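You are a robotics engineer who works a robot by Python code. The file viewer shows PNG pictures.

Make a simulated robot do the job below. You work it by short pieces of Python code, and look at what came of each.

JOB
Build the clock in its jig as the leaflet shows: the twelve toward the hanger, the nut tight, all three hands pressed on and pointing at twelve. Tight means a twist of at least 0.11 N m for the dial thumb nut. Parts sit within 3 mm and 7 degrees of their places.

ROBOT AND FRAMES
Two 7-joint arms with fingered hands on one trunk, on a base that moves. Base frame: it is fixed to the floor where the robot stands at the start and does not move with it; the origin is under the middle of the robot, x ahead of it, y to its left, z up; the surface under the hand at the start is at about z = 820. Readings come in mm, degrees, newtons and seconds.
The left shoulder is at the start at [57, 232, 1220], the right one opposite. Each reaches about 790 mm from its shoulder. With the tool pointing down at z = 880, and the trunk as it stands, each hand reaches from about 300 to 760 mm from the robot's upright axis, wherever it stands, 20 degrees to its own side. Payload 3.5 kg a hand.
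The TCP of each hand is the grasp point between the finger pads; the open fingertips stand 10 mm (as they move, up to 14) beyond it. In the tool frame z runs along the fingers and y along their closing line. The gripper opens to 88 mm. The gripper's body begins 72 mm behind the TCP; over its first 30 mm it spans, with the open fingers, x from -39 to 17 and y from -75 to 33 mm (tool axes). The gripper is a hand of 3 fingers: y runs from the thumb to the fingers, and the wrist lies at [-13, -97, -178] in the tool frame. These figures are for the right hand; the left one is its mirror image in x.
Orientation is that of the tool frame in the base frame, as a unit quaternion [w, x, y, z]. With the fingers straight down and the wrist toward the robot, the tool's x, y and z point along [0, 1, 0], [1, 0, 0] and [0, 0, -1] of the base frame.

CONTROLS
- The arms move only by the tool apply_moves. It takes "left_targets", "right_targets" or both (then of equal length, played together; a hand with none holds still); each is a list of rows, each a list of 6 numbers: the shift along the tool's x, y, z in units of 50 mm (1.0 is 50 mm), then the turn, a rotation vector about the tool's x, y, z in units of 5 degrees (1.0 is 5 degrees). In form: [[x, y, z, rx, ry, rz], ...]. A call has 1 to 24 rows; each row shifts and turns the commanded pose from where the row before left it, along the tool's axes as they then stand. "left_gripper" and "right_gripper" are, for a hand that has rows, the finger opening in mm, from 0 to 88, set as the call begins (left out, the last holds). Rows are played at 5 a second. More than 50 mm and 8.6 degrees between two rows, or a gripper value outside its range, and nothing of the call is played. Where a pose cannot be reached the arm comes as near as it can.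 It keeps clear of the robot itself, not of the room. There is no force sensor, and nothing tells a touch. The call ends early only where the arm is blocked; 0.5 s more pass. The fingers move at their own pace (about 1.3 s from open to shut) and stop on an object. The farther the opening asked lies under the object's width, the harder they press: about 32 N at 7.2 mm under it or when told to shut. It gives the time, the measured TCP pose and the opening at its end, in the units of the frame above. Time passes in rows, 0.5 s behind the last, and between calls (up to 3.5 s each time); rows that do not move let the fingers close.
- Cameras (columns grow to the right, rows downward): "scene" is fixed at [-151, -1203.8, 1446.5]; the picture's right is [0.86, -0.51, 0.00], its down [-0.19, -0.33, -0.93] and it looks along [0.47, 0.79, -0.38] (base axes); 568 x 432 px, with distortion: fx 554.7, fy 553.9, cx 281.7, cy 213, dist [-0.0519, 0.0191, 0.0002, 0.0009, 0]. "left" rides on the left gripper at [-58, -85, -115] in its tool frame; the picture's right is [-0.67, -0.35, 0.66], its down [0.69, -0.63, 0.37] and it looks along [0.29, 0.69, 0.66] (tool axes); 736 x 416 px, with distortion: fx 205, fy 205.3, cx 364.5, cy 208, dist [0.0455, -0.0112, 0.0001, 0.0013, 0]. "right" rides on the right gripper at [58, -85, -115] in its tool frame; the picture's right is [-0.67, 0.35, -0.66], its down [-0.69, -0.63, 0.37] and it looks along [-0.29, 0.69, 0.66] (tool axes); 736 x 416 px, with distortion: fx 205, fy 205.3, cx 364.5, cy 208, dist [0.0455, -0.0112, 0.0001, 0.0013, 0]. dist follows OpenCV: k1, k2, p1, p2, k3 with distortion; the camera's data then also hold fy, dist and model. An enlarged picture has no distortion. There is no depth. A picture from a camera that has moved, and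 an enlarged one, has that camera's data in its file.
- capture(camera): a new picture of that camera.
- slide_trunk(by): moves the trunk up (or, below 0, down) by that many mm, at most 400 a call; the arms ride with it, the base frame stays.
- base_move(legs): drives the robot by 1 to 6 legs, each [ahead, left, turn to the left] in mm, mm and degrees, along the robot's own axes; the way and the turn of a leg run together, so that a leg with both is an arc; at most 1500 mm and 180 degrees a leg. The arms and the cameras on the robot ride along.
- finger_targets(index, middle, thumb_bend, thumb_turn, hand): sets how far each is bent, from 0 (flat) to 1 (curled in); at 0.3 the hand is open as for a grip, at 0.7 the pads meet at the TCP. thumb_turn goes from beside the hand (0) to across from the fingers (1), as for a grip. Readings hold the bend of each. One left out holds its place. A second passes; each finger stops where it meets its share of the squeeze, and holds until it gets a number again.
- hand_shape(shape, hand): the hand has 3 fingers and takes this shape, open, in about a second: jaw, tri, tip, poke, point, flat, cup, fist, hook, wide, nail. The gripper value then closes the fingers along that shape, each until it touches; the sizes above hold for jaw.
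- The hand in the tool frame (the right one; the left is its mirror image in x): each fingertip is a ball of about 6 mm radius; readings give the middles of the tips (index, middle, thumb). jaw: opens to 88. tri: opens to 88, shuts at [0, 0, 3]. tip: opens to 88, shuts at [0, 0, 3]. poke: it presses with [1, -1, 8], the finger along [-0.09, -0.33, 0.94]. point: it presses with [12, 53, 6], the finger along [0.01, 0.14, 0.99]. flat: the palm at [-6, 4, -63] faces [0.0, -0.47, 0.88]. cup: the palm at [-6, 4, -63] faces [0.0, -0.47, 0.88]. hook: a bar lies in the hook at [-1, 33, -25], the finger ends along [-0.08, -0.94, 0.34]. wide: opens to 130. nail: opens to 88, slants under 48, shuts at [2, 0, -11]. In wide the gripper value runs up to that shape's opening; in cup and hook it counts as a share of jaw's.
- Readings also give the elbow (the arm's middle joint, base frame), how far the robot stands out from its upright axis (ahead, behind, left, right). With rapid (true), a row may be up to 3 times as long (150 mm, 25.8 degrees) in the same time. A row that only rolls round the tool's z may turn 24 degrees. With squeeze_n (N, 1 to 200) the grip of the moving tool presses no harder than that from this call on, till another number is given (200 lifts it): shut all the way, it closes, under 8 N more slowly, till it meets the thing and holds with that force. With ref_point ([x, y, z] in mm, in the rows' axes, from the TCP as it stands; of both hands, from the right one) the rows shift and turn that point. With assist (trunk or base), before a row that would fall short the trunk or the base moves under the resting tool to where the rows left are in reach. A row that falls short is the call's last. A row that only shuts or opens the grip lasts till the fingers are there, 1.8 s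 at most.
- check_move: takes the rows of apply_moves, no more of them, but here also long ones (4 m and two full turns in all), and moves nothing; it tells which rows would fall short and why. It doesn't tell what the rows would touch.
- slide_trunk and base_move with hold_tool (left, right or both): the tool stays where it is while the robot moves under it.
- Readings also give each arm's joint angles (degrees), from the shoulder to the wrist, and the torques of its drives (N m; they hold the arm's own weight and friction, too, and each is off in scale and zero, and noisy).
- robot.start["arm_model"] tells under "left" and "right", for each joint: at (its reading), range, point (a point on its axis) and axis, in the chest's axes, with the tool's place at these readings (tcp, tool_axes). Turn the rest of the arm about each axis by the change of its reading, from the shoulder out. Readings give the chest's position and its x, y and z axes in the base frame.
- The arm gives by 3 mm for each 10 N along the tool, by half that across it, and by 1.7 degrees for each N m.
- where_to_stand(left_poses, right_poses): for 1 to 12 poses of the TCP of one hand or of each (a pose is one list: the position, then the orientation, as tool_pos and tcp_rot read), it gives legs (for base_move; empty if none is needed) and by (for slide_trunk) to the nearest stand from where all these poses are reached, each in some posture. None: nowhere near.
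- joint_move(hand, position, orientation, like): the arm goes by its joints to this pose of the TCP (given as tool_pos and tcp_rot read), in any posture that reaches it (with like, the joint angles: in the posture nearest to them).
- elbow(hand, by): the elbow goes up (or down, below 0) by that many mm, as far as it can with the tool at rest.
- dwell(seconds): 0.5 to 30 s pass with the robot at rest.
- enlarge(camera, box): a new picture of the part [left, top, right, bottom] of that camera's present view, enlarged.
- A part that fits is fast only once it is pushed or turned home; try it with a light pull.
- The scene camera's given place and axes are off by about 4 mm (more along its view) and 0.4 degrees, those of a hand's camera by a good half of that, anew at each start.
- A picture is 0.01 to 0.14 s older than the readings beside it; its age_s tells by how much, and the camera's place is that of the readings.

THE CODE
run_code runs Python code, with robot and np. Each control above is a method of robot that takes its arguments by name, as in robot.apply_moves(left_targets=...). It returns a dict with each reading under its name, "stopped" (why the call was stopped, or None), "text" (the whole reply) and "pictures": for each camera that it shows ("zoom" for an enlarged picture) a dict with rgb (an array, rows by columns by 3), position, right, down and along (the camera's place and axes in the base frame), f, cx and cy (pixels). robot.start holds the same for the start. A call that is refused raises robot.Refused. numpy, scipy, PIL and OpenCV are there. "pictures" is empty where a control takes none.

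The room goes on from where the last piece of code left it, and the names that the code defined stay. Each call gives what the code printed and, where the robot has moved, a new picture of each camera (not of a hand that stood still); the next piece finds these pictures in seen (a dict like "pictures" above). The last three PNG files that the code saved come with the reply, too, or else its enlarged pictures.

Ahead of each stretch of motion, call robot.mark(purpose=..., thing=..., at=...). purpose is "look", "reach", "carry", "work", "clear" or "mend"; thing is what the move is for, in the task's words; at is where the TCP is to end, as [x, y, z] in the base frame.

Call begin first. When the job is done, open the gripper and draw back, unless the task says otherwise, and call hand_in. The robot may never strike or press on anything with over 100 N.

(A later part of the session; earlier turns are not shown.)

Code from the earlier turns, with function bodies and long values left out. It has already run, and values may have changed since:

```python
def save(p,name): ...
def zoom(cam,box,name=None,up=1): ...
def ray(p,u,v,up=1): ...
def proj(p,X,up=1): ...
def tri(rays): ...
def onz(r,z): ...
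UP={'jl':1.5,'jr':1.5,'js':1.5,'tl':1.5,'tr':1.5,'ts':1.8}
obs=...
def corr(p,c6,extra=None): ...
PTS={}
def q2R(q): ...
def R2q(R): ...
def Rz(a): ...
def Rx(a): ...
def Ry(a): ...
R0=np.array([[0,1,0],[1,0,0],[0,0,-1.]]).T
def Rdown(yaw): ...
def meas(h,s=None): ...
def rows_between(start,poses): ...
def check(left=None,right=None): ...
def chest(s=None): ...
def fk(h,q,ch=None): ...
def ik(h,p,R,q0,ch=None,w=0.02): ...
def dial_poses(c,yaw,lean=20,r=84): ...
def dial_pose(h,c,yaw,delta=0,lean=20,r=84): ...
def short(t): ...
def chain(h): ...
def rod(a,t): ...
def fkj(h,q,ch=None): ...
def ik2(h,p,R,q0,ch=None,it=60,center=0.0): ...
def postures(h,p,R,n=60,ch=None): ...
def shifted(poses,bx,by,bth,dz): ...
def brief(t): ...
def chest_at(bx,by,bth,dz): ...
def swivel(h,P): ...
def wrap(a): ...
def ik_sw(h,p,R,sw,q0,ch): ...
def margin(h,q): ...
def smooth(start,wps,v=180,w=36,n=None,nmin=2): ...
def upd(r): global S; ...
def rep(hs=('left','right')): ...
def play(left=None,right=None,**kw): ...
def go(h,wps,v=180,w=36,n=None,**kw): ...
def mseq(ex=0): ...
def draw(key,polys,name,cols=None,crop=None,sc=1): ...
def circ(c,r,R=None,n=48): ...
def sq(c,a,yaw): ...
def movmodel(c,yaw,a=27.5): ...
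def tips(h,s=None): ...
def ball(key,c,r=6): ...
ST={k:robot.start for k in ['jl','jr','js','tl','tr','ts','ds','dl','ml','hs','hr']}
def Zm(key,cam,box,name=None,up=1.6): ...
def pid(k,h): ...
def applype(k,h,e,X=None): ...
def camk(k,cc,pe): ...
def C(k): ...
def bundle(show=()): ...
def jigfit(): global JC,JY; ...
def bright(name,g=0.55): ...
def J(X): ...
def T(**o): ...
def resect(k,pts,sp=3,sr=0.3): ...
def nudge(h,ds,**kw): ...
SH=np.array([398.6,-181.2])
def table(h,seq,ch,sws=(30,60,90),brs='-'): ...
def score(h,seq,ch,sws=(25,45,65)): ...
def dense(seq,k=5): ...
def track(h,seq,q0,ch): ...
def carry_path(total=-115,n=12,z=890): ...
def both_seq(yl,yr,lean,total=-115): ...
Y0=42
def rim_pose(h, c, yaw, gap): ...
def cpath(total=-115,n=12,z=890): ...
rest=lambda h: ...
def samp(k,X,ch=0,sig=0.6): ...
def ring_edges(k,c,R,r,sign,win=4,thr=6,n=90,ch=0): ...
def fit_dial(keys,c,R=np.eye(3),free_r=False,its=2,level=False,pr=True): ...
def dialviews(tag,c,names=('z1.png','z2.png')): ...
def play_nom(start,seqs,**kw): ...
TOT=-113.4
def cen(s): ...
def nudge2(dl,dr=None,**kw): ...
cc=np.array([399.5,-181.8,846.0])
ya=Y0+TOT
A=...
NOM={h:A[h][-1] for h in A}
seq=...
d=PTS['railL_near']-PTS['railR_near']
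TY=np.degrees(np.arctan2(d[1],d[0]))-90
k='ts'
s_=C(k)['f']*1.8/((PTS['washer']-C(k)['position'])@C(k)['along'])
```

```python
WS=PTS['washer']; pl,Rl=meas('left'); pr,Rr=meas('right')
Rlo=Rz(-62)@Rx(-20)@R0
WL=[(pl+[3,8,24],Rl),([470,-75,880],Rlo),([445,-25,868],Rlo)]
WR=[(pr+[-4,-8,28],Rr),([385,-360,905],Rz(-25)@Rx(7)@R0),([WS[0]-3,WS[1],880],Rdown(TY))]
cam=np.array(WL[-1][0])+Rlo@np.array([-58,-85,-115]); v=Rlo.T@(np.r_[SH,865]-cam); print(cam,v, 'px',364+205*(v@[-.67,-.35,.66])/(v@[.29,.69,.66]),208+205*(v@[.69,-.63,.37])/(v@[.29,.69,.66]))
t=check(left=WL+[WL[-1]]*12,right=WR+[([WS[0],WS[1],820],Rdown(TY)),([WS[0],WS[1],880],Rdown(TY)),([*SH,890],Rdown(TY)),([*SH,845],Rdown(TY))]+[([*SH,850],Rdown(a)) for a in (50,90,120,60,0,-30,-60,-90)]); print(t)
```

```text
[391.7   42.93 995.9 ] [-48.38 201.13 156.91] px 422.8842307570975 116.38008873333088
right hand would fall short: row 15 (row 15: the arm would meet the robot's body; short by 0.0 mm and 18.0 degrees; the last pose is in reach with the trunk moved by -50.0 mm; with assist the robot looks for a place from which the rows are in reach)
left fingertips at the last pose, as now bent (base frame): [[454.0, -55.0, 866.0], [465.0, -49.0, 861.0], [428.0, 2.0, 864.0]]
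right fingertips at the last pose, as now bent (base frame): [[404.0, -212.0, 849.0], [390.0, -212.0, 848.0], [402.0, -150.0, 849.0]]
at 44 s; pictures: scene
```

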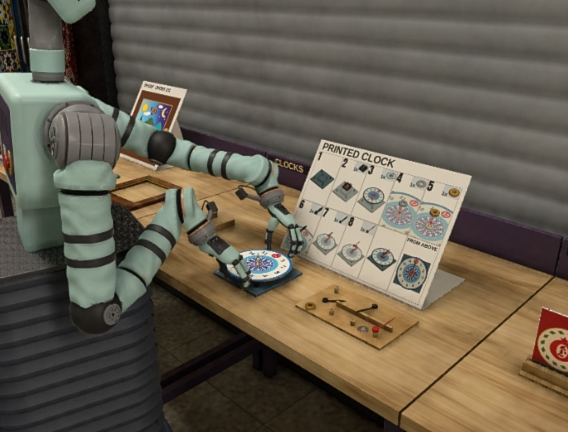

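```python
robot.mark(purpose='reach',thing='washer',at=[WS[0],WS[1],822])
play(left=smooth(meas('left'),WL,n=10),right=smooth(meas('right'),WR,v=200,w=38)); rep()
upd(robot.hand_shape(shape='nail',hand='right')); rep(['right'])
Zm('w1','right',[270,160,420,330],'z1.png'); Zm('w1s','scene',[320,265,415,345],'z2.png',1.8); Zm('w1l','left',[385,85,460,145],'z3.png')
```

```text
left [444.4 -25.5 866.3] yaw -62.1 z-axis [-0.304, -0.163, -0.939] w 49.3 q [52.9, 29.1, -54.7, 86.1, 96.1, -65.9, 13.3] 
   tips [[-5.1, 30.7, 2.8], [9.2, 31.4, 2.6], [-0.8, -30.7, 3.1]] [0.47, 0.48, 0.48, 0.99]
right [ 461.5 -494.3  880.8] yaw 14.0 z-axis [0.006, 0.008, -1.0] w 49.6 q [6.9, 62.0, 1.3, 88.5, 90.0, -65.8, 1.1] 
   tips [[5.4, 30.1, 3.4], [-8.4, 30.9, 4.5], [0.0, -31.4, 3.1]] [0.48, 0.47, 0.47, 0.99]
t 47.8 stopped None chest [-2.1, -2.0, 1204.6]
right [ 461.1 -494.3  880.5] yaw 13.9 z-axis [0.007, 0.005, -1.0] w 82.5 q [6.8, 61.9, 1.4, 88.6, 89.9, -65.7, 1.2] 
   tips [[0.4, 49.3, 2.2], [-6.9, -3.1, -36.7], [-0.3, -48.8, 1.6]] [0.3, 0.91, 0.34, 0.98]
t 48.7 stopped None chest [-2.3, -1.9, 1204.6]
at 49 s; pictures: scene, right, left, z1.png, z2.png, z3.png
```

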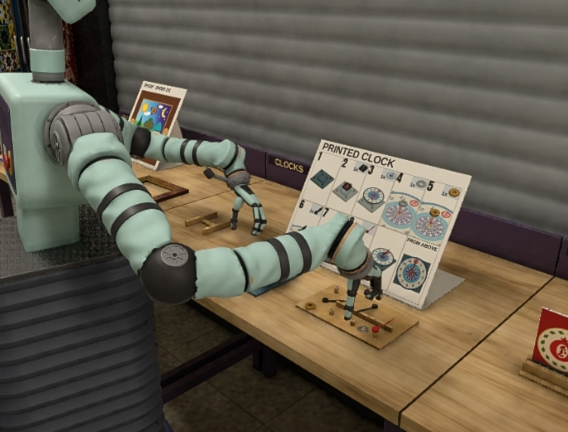

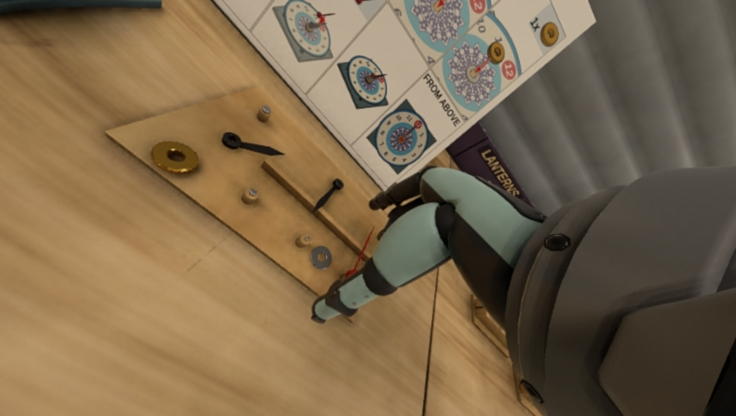

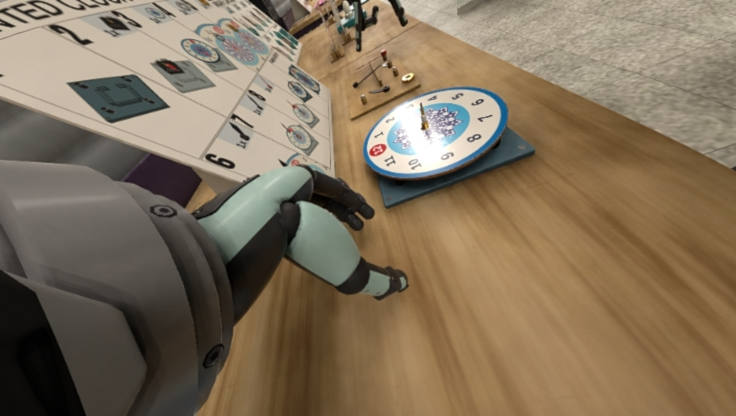

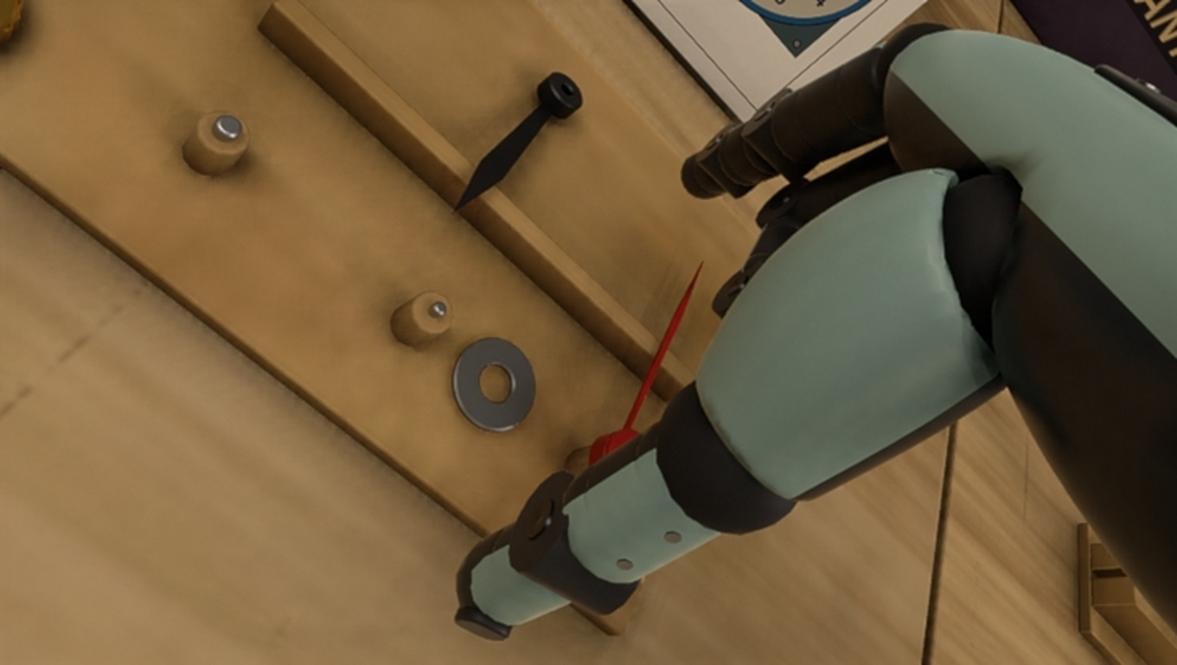

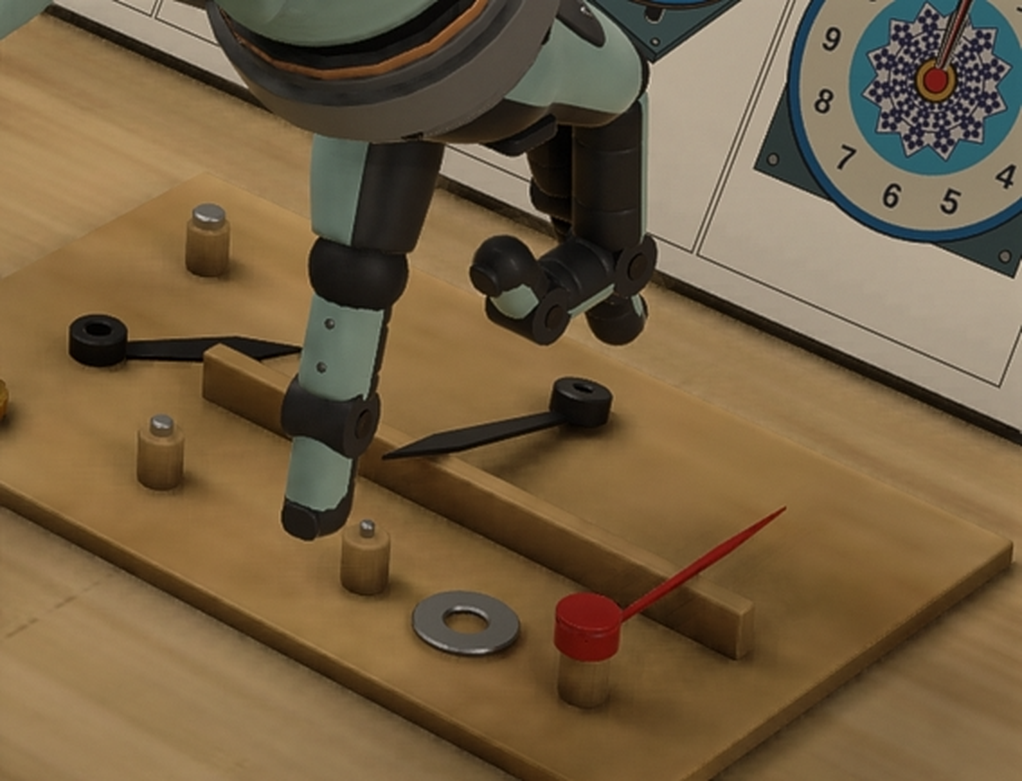

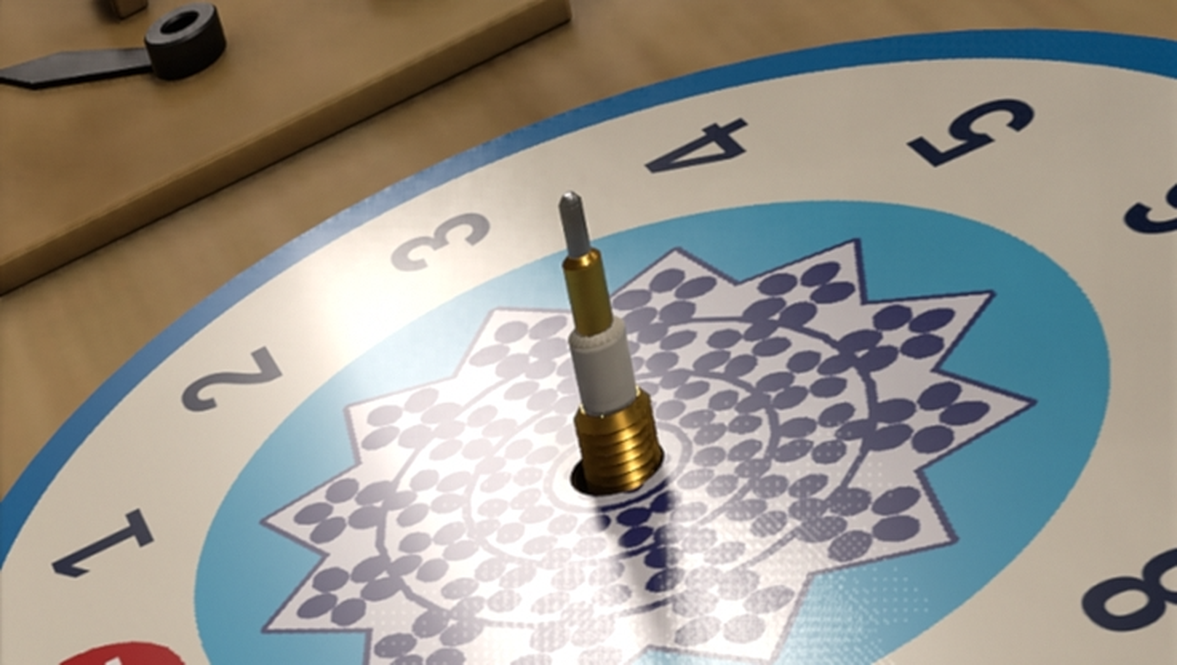

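```python
obs['washer'].update({'w1':(495,383),'w1s':(466,619)}); obs['peg3'].update({'w1':(439,309),'w1s':(367,524)}); obs['peg2'].update({'w1':(228,126),'w1s':(161,421)}); obs['mintip'].update({'w1':(454,211),'w1s':(383,457)}); obs['sectip'].update({'w1':(703,261),'w1s':(787,507)}); obs['minhub'].update({'w1':(566,92),'w1s':(583,388)})
bundle(['washer','peg3','minhub','mintip','sectip'])
WS=PTS['washer']
go('right',[([WS[0],WS[1],848],Rdown(TY))],v=60,n=6,grip=30); rep(['right'])
Zm('w2','right',[300,190,400,300],None); Zm('w2s','scene',[335,290,395,345],None,1.8); Zm('w2l','left',[345,25,415,95],None)
for i,k in enumerate(['w2','w2s','w2l']): draw(k,[ball(k,t) for t in tips('right')]+[circ(WS,10.9)],'z%d.png'%(i+1))
```

```text
peg3 [ 455.15 -471.29  840.37] [0.21 0.14 0.16 0.31 0.11 0.09]
minhub [ 534.31 -444.83  833.62] [0.14 0.91 0.11 0.3  0.59 0.47 0.49 0.26]
mintip [ 470.78 -456.13  843.07] [0.31 0.99 0.2  0.34 0.37 0.27 0.17]
sectip [ 534.91 -508.2   838.69] [0.32 0.73 0.11 0.3  0.22 0.02 0.09]
washer [ 463.09 -494.27  828.02] [0.15 0.09 0.33 0.13]
{'left': array([-2.24,  1.88, -2.64, -0.02, -0.02, -0.04]), 'right': array([-0.59,  1.4 , -2.15,  0.02,  0.  , -0.21]), 'scene': array([ 2.45, -0.35,  3.81,  0.22,  0.1 , -0.17])} cost 87.1260494476744 n 331
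   ('left', 358.1, 213.3, 851.9) [ 0.3  -0.37  0.46 -0.05 -0.02  0.06]
   ('left', 398.0, -178.8, 1023.5) [-0.13  0.02 -0.51  0.02  0.03  0.02]
   ('left', 398.5, -177.4, 895.3) [ 0.58  0.95  0.41  0.02 -0.02 -0.02]
   ('left', 398.6, -181.0, 863.9) [-0.32 -0.23 -0.53 -0.01  0.02  0.01]
   ('left', 406.3, -10.5, 1153.8) [ 0.08  0.19  0.59  0.06 -0.05 -0.  ]
   ('left', 480.9, -146.5, 848.9) [-0.65 -0.04  0.11 -0.05  0.05 -0.07]
   ('left', 669.6, 102.4, 882.7) [-0.15 -0.08 -0.44  0.    0.   -0.01]
   ('right', 319.7, -219.1, 845.8) [ 0.45  0.37 -0.11  0.04 -0.01  0.06]
   ('right', 335.9, -431.3, 1023.8) [-0.25 -0.85  0.32 -0.09  0.03 -0.05]
   ('right', 343.2, -433.0, 1009.6) [ 0.1   0.08 -0.09  0.02 -0.06 -0.01]
   ('right', 343.3, -430.3, 882.2) [-0.16 -0.09 -0.07 -0.   -0.01  0.03]
   ('right', 343.6, -430.4, 882.2) [-0.2  -0.03 -0.36  0.01 -0.03  0.02]
   ('right', 461.1, -494.3, 880.5) [ 0.48  0.25  0.46  0.02 -0.03  0.01]
   ('right', 482.1, 75.5, 852.9) [-0.12 -0.11 -0.21  0.02 -0.   -0.08]
right [ 463.5 -493.8  848.6] yaw 14.0 z-axis [0.002, -0.001, -1.0] w 30.0 q [7.9, 58.6, -0.7, 84.9, 87.0, -63.2, -2.3] 
   tips [[0.6, 21.0, -11.1], [-7.0, -3.1, -39.6], [1.7, -21.0, -12.7]] [0.66, 0.93, 0.49, 1.0]
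t 50.5 stopped None chest [-2.3, -1.9, 1204.6]
at 51 s; pictures: scene, right, z1.png, z2.png, z3.png
```

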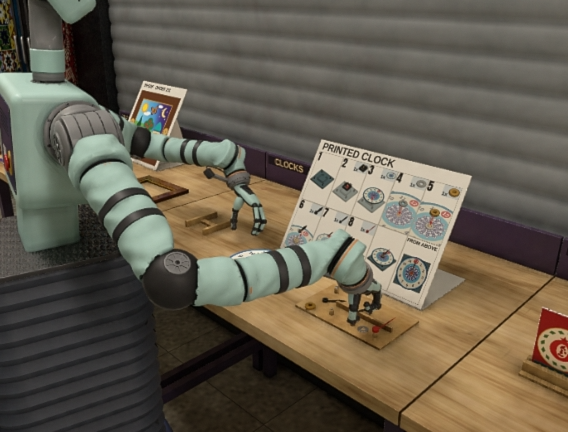

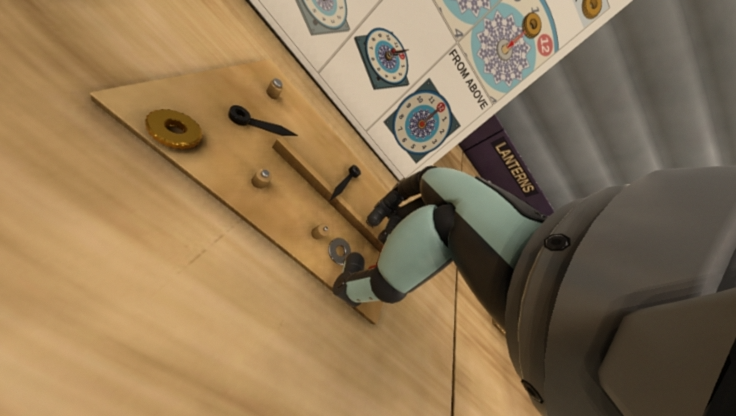

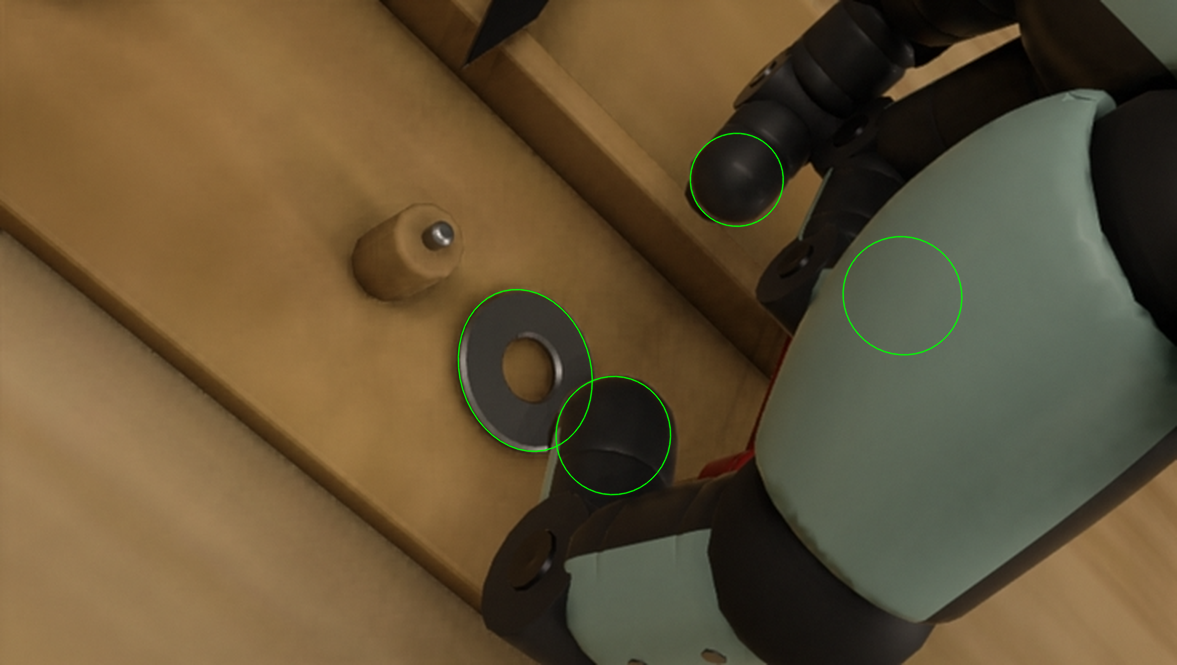

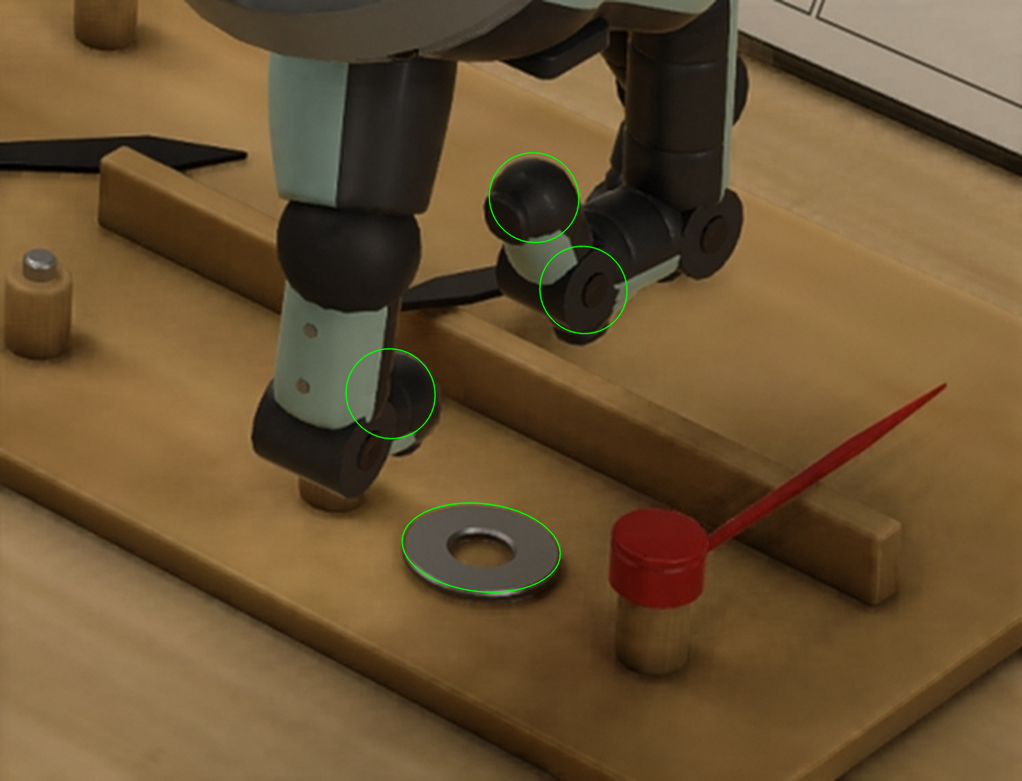

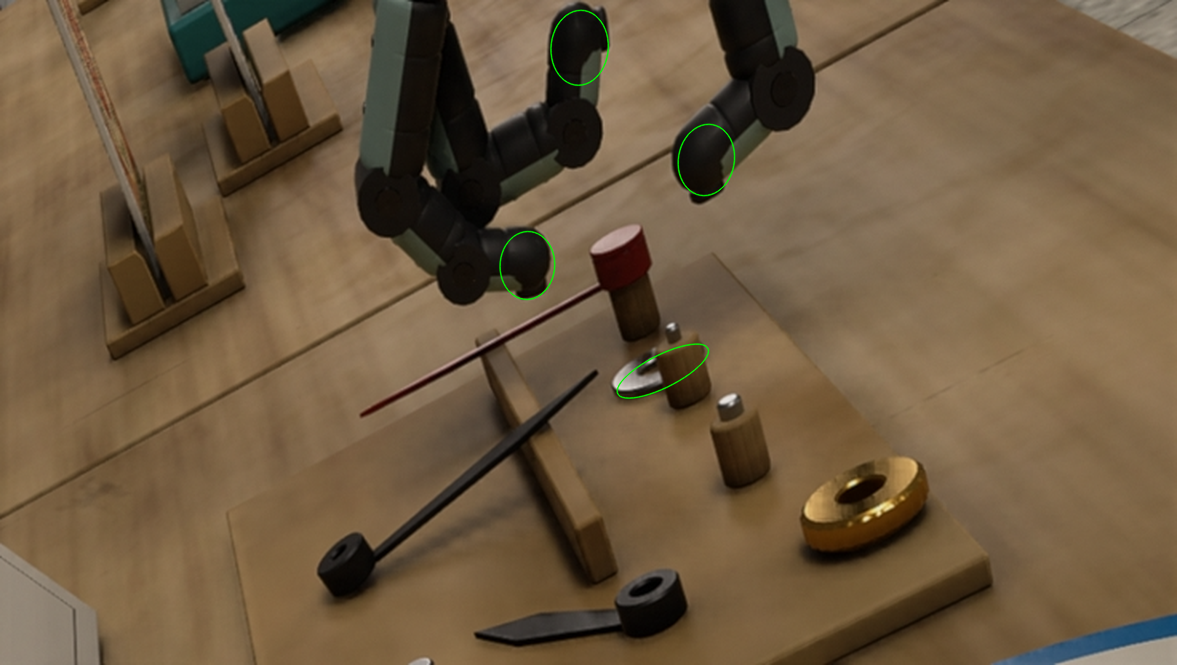

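```python
def inplane(k,uv,h,x):
    o,d=ray(C(k),*uv,UP[k]); p,R=meas(h,ST[k]); o=R.T@(o-p); d=R.T@d
    return o+d*(x-o[0])/d[0]
resect('w2l',[('w2l',PTS['peg2'],(730,400)),('w2l',PTS['peg3'],(672,326)),('w2l',PTS['mintip'],(597,372)),('w2l',PTS['sectip'],(360,415)),('w2l',PTS['hourtip'],(474,634)),('w2l',PTS['nut'],(862,488)),('w2l',PTS['hourhub'],(649,585))],sp=1,sr=0.15)
for n_,uv,x in [('idx ball',(524,260),1),('idx DIP',(462,279),8),('idx DIP bottom',(464,304),8),('idx DIP out',(438,280),8),('idx PIP',(388,204),8),('idx nail a',(522,294),3),('idx nail b',(545,289),3),('th ball',(703,155),1),('th IP',(783,91),8.5),('th IP bot',(778,131),8.5),('th nail a',(695,202),3),('th nail b',(718,192),3),('mid DIP',(576,133),0),('mid DIP bot',(574,167),0),('mid PIP',(476,192),0)]:
    print(n_,inplane('w2l',uv,'right',x))
Zm('w3l','left',[365,38,400,66],'z1.png'); bright('z1.png',0.6)
```

```text
w2l pose err [ 0.26 -0.04 -1.07  0.12  0.02 -0.08] res [-0.34  1.23  0.31  0.48 -0.55 -1.56  0.69 -0.52  1.95  0.65 -0.52 -0.29 -1.18  0.17]
idx ball [  1.    20.91 -10.33]
idx DIP [  8.    35.07 -14.6 ]
idx DIP bottom [  8.    36.38 -10.25]
idx DIP out [  8.    39.92 -16.6 ]
idx PIP [  8.    44.48 -33.22]
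idx nail a [ 3.   23.68 -5.28]
idx nail b [ 3.   18.67 -4.  ]
th ball [  1.   -21.16 -11.52]
th IP [  8.5  -38.73 -16.67]
th IP bot [  8.5  -35.96 -10.69]
th nail a [  3.   -16.82  -4.97]
th nail b [  3.   -21.98  -4.56]
mid DIP [  0.     2.73 -26.1 ]
mid DIP bot [  0.     5.09 -20.85]
mid PIP [  0.    26.05 -25.57]
at 51 s; pictures: z1.png
```

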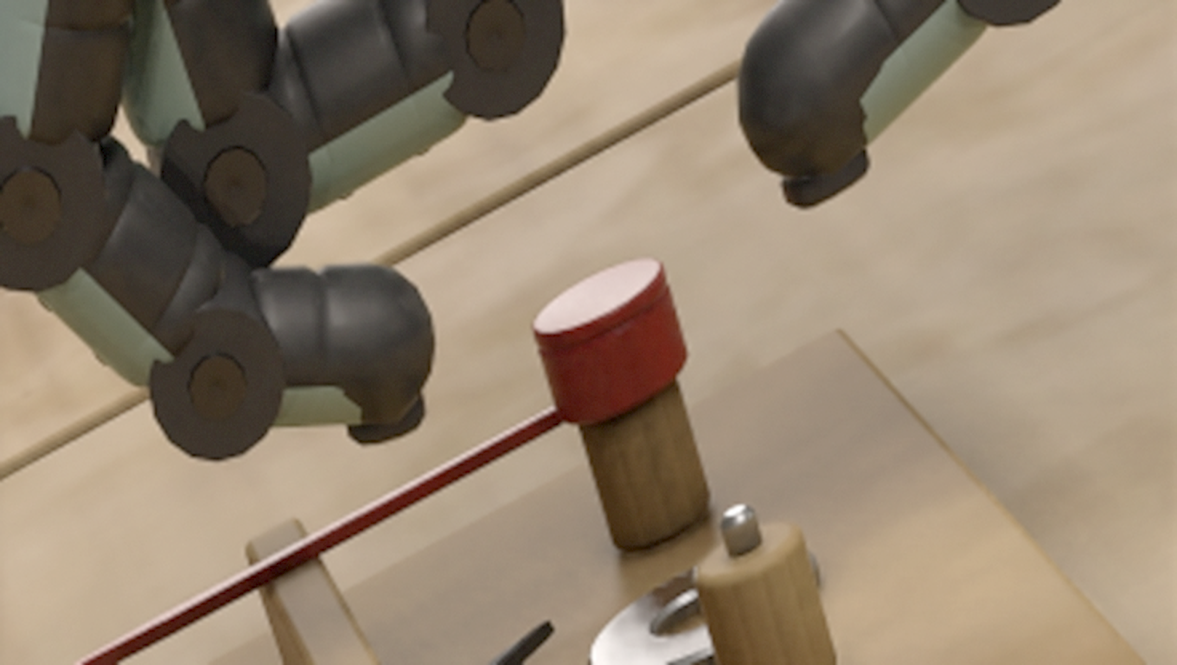

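```python
U=Rz(TY)@np.array([1.,0,0]); V=Rz(TY)@np.array([0,1.,0]); UZ=np.array([0,0,1.])
t=WS+U*(-7-36); t[2]=841.5
robot.mark(purpose='work',thing='washer',at=list(t-U*10-UZ*5))
p=meas('right')[0]
go('right',[(p*0.35+t*0.65+UZ*5,Rdown(TY)),(t,Rdown(TY))],n=6,grip=60); rep(['right'])
print('index ball',Rz(-TY)@(tips('right')[0]-WS))
Zm('w4','right',[330,170,420,260],None); Zm('w4s','scene',[335,300,395,345],None,1.8); Zm('w4l','left',[365,45,410,90],None)
for i,k in enumerate(['w4','w4s','w4l']): draw(k,[ball(k,t) for t in tips('right')]+[circ(WS,10.9)],'z%d.png'%(i+1))
```

```text
right [ 420.8 -504.6  843.1] yaw 14.0 z-axis [0.003, 0.0, -1.0] w 59.8 q [-1.5, 59.0, 4.5, 89.8, 88.3, -61.3, -4.9] 
   tips [[-0.1, 35.1, -3.8], [-7.0, -3.1, -39.6], [0.4, -35.1, -5.9]] [0.45, 0.93, 0.38, 1.0]
t 52.0 stopped None chest [-3.9, -1.7, 1205.7]
index ball [-8.45  0.08 18.98]
at 52 s; pictures: scene, right, z1.png, z2.png, z3.png
```

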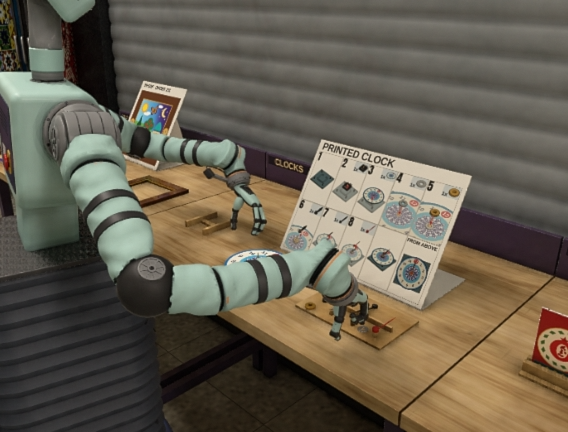

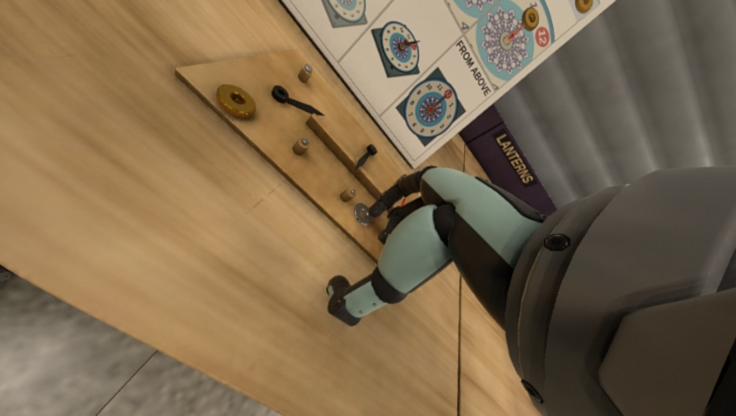

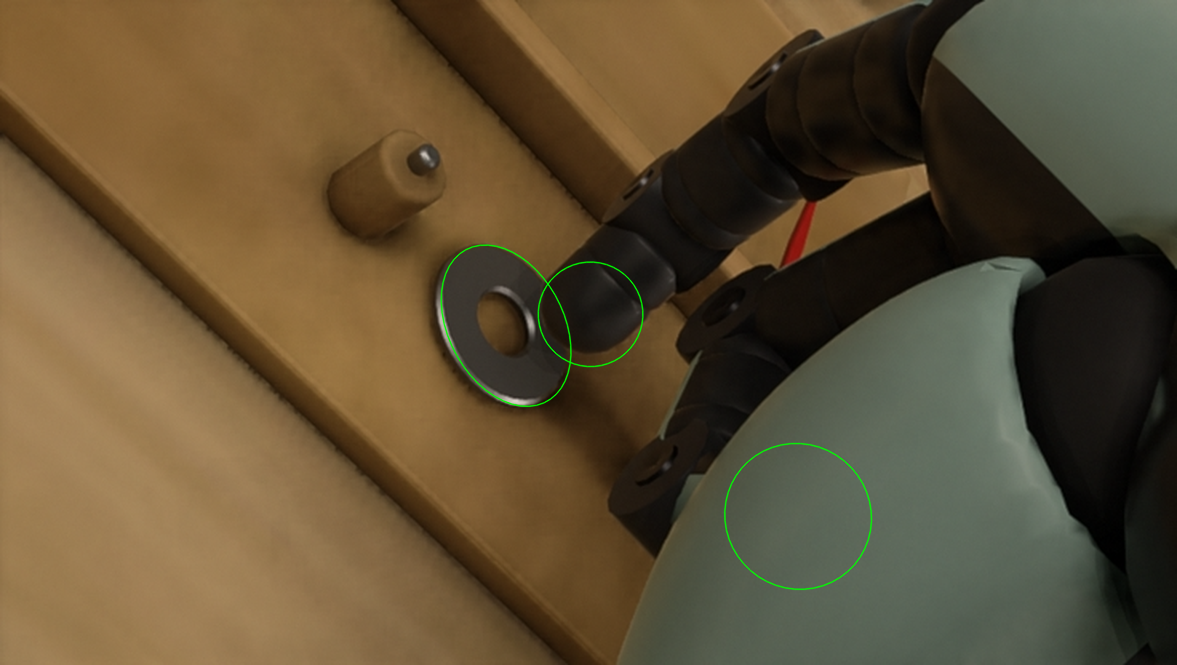

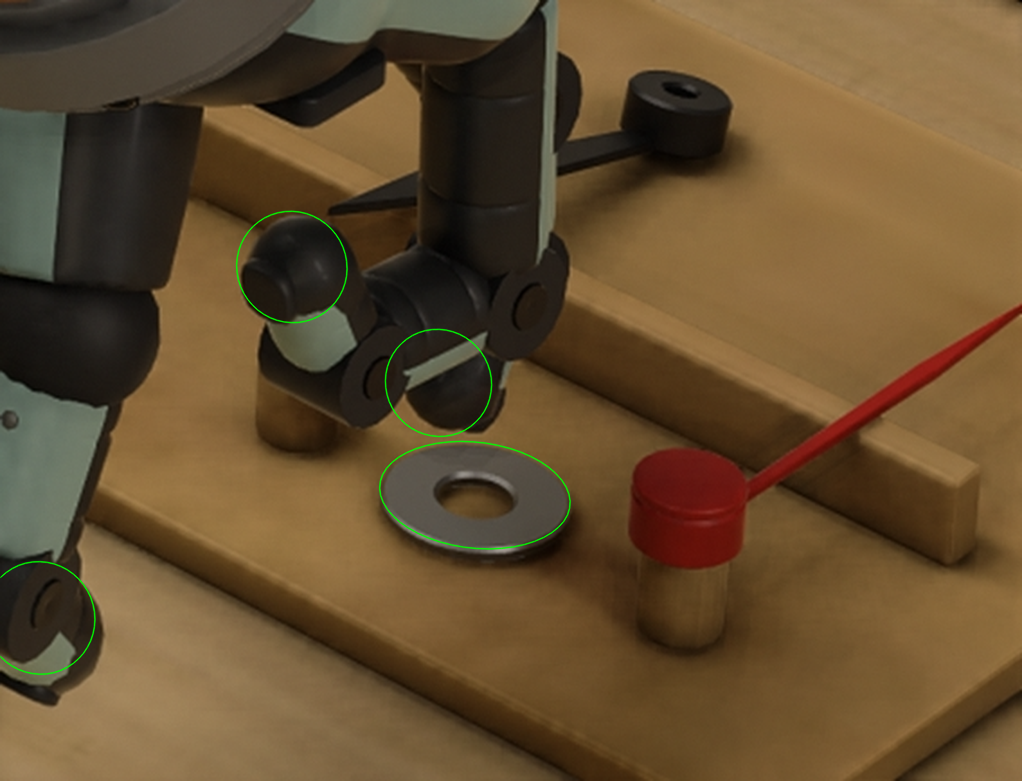

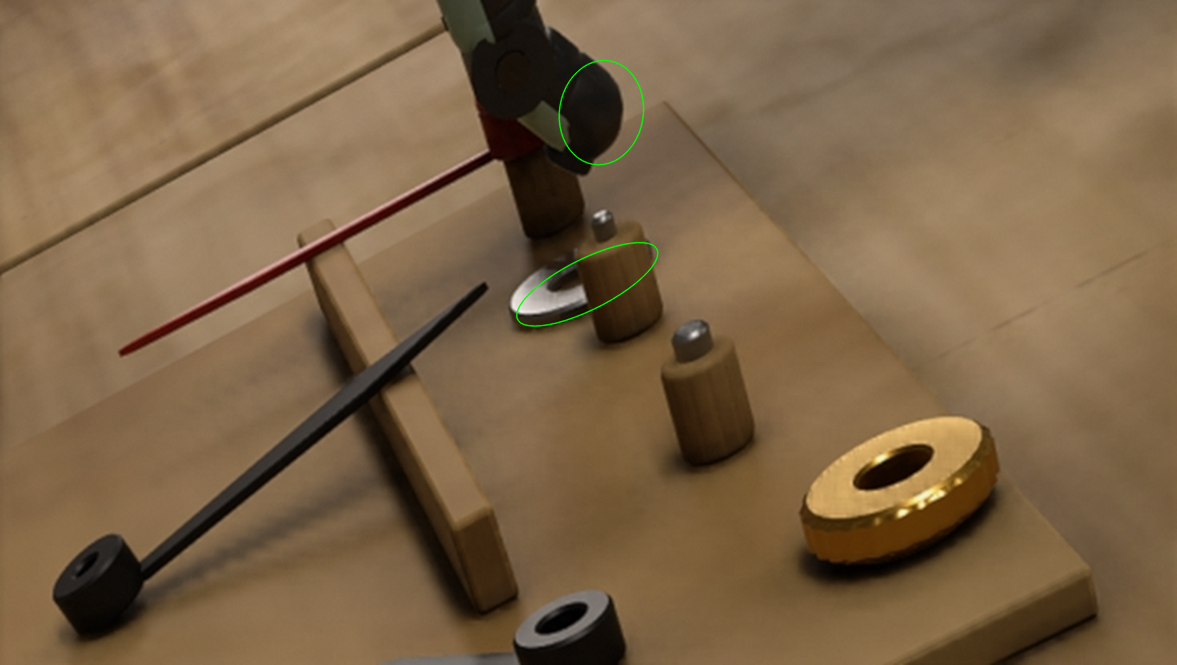

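```python
resect('w4l',[('w4l',PTS['peg2'],(692,329)),('w4l',PTS['peg3'],(603,215)),('w4l',PTS['mintip'],(487,284)),('w4l',PTS['sectip'],(119,354)),('w4l',PTS['nut'],(893,466)),('w4l',PTS['hourhub'],(562,618))],sp=1,sr=0.15)
nl=inplane('w4l',(584,174),'right',2); print('nail tool',nl,'ball',inplane('w4l',(580,110),'right',0),'DIP',inplane('w4l',(512,72),'right',7))
print('tri nail',Rz(-TY)@(T(w4l=(584,174),w4s=(478,431))[0]-WS))
p,R=meas('right'); N=p+R@nl; loc=Rz(-TY)@(N-WS); print('nail now',loc,N[2])
a=p+U*(14.5-loc[0])+UZ*(826.3-N[2])
go('right',[(a+UZ*8,R),(a,R)],v=45); rep(['right'])
print('err',meas('right')[0]-a)
Zm('w5l','left',[372,55,405,85],'z1.png'); Zm('w5','right',[330,180,410,260],'z2.png'); Zm('w5s','scene',[345,310,385,340],'z3.png',1.8)
```

```text
w4l pose err [-0.26 -0.54 -1.11  0.13 -0.09 -0.  ] res [-1.47  2.61 -0.62  0.74 -2.13 -0.    1.85 -1.69  1.07 -0.48  1.49 -1.28]
nail tool [ 2.   39.55  3.57] ball [ 0.   37.47 -3.34] DIP [  7.    45.81 -13.43]
tri nail [-3.98 -2.18 10.86]
nail now [-3.97  2.18 11.62] 839.6407430422732
right [ 439.8 -500.   829.5] yaw 14.0 z-axis [0.003, 0.0, -1.0] w 59.8 q [3.1, 56.9, 1.4, 85.6, 86.6, -60.7, -6.1] 
   tips [[-0.1, 35.1, -3.8], [-7.0, -3.1, -39.6], [0.4, -35.1, -5.9]] [0.45, 0.93, 0.38, 1.0]
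t 53.5 stopped None chest [-3.8, -1.4, 1205.7]
err [ 1.07  0.15 -0.26]
at 53 s; pictures: scene, right, z1.png, z2.png, z3.png
```

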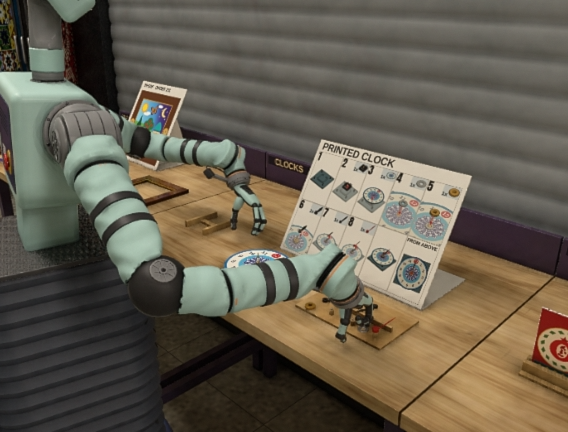

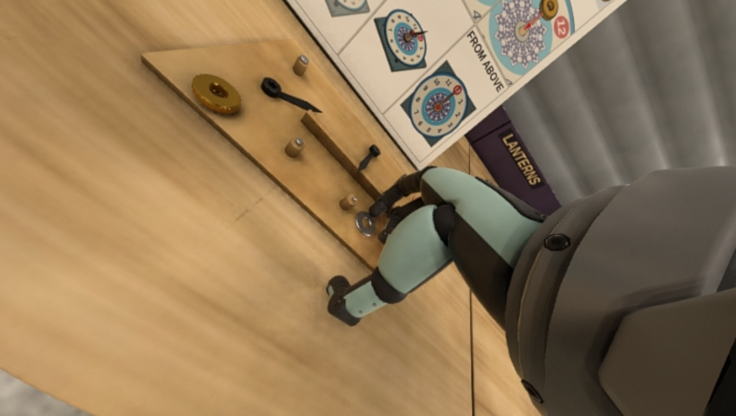

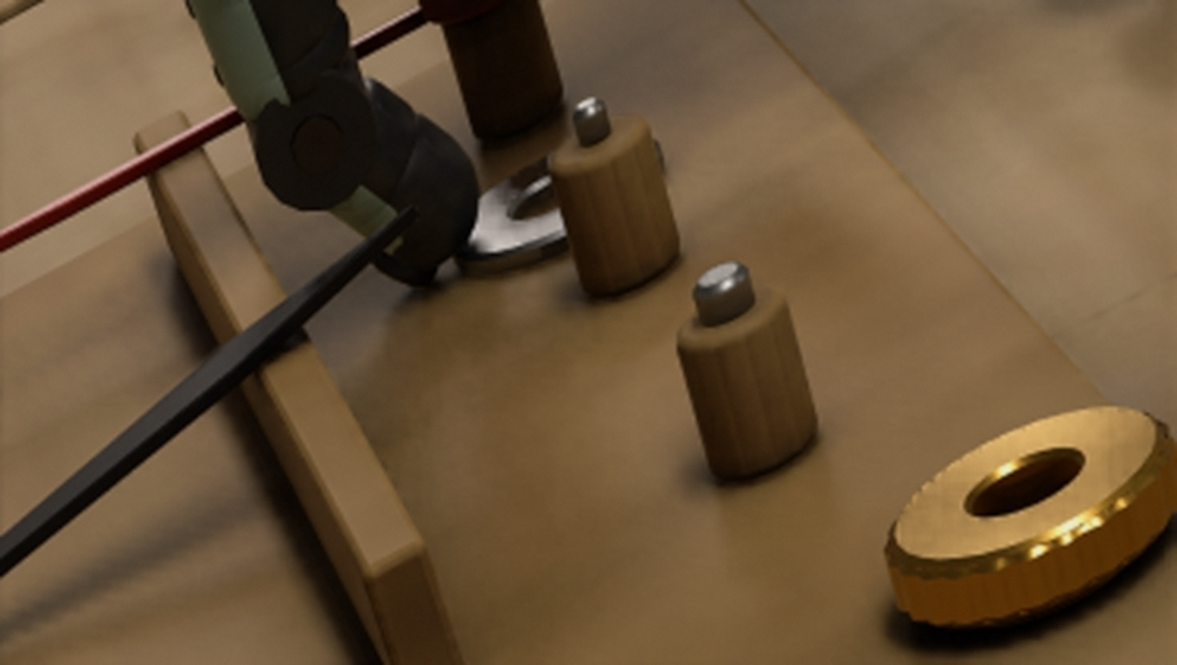

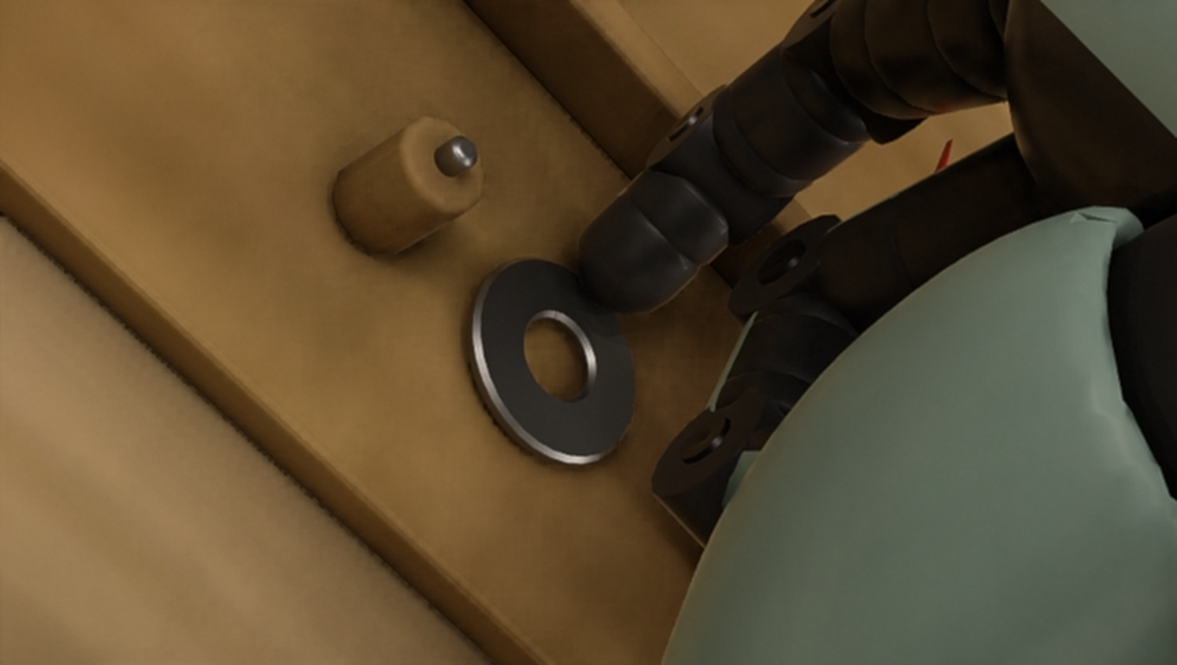

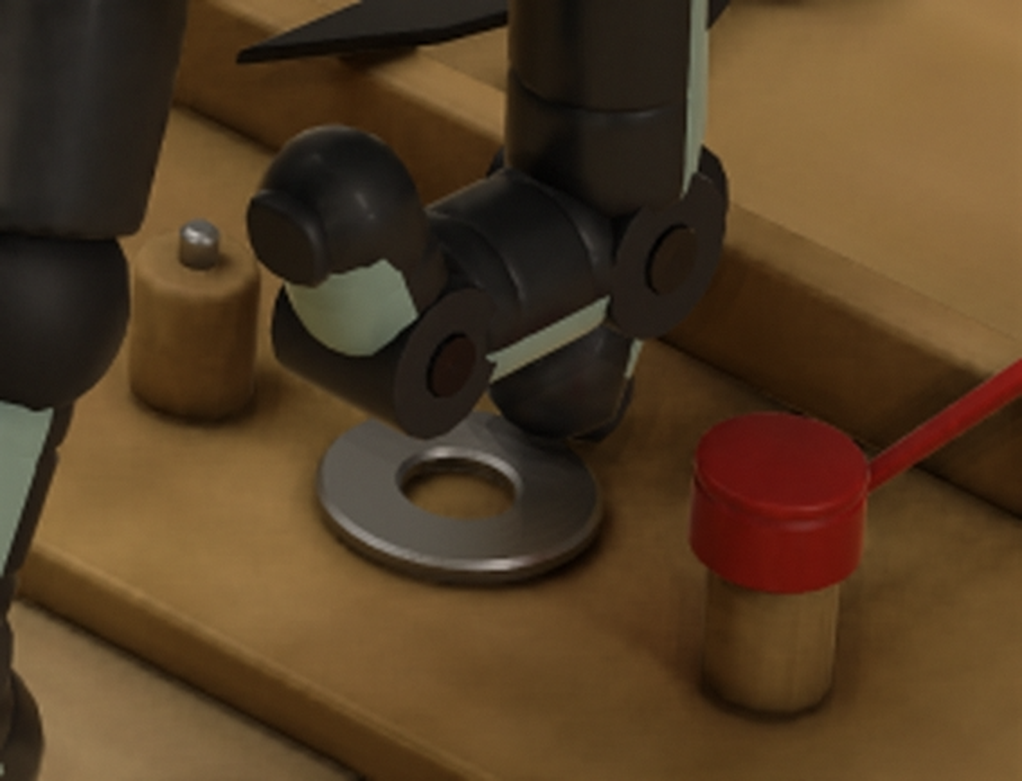

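```python
nudge('right',[-U*2.5,-U*3.5,-U*3.5,-U*3,-U*2]); rep(['right'])
Zm('w6l','left',[372,55,405,85],'z1.png'); Zm('w6','right',[330,180,410,260],'z2.png'); Zm('w6s','scene',[345,310,385,340],'z3.png',1.8)
```

```text
right [ 425.5 -503.8  829.4] yaw 14.0 z-axis [0.003, 0.0, -1.0] w 59.8 q [0.0, 57.6, 3.0, 87.4, 87.3, -60.0, -6.7] 
   tips [[-0.1, 35.1, -3.8], [-7.0, -3.1, -39.6], [0.4, -35.1, -5.9]] [0.46, 0.93, 0.38, 1.0]
t 54.9 stopped None chest [-3.8, -1.4, 1205.7]
at 56 s; pictures: scene, right, z1.png, z2.png, z3.png
```

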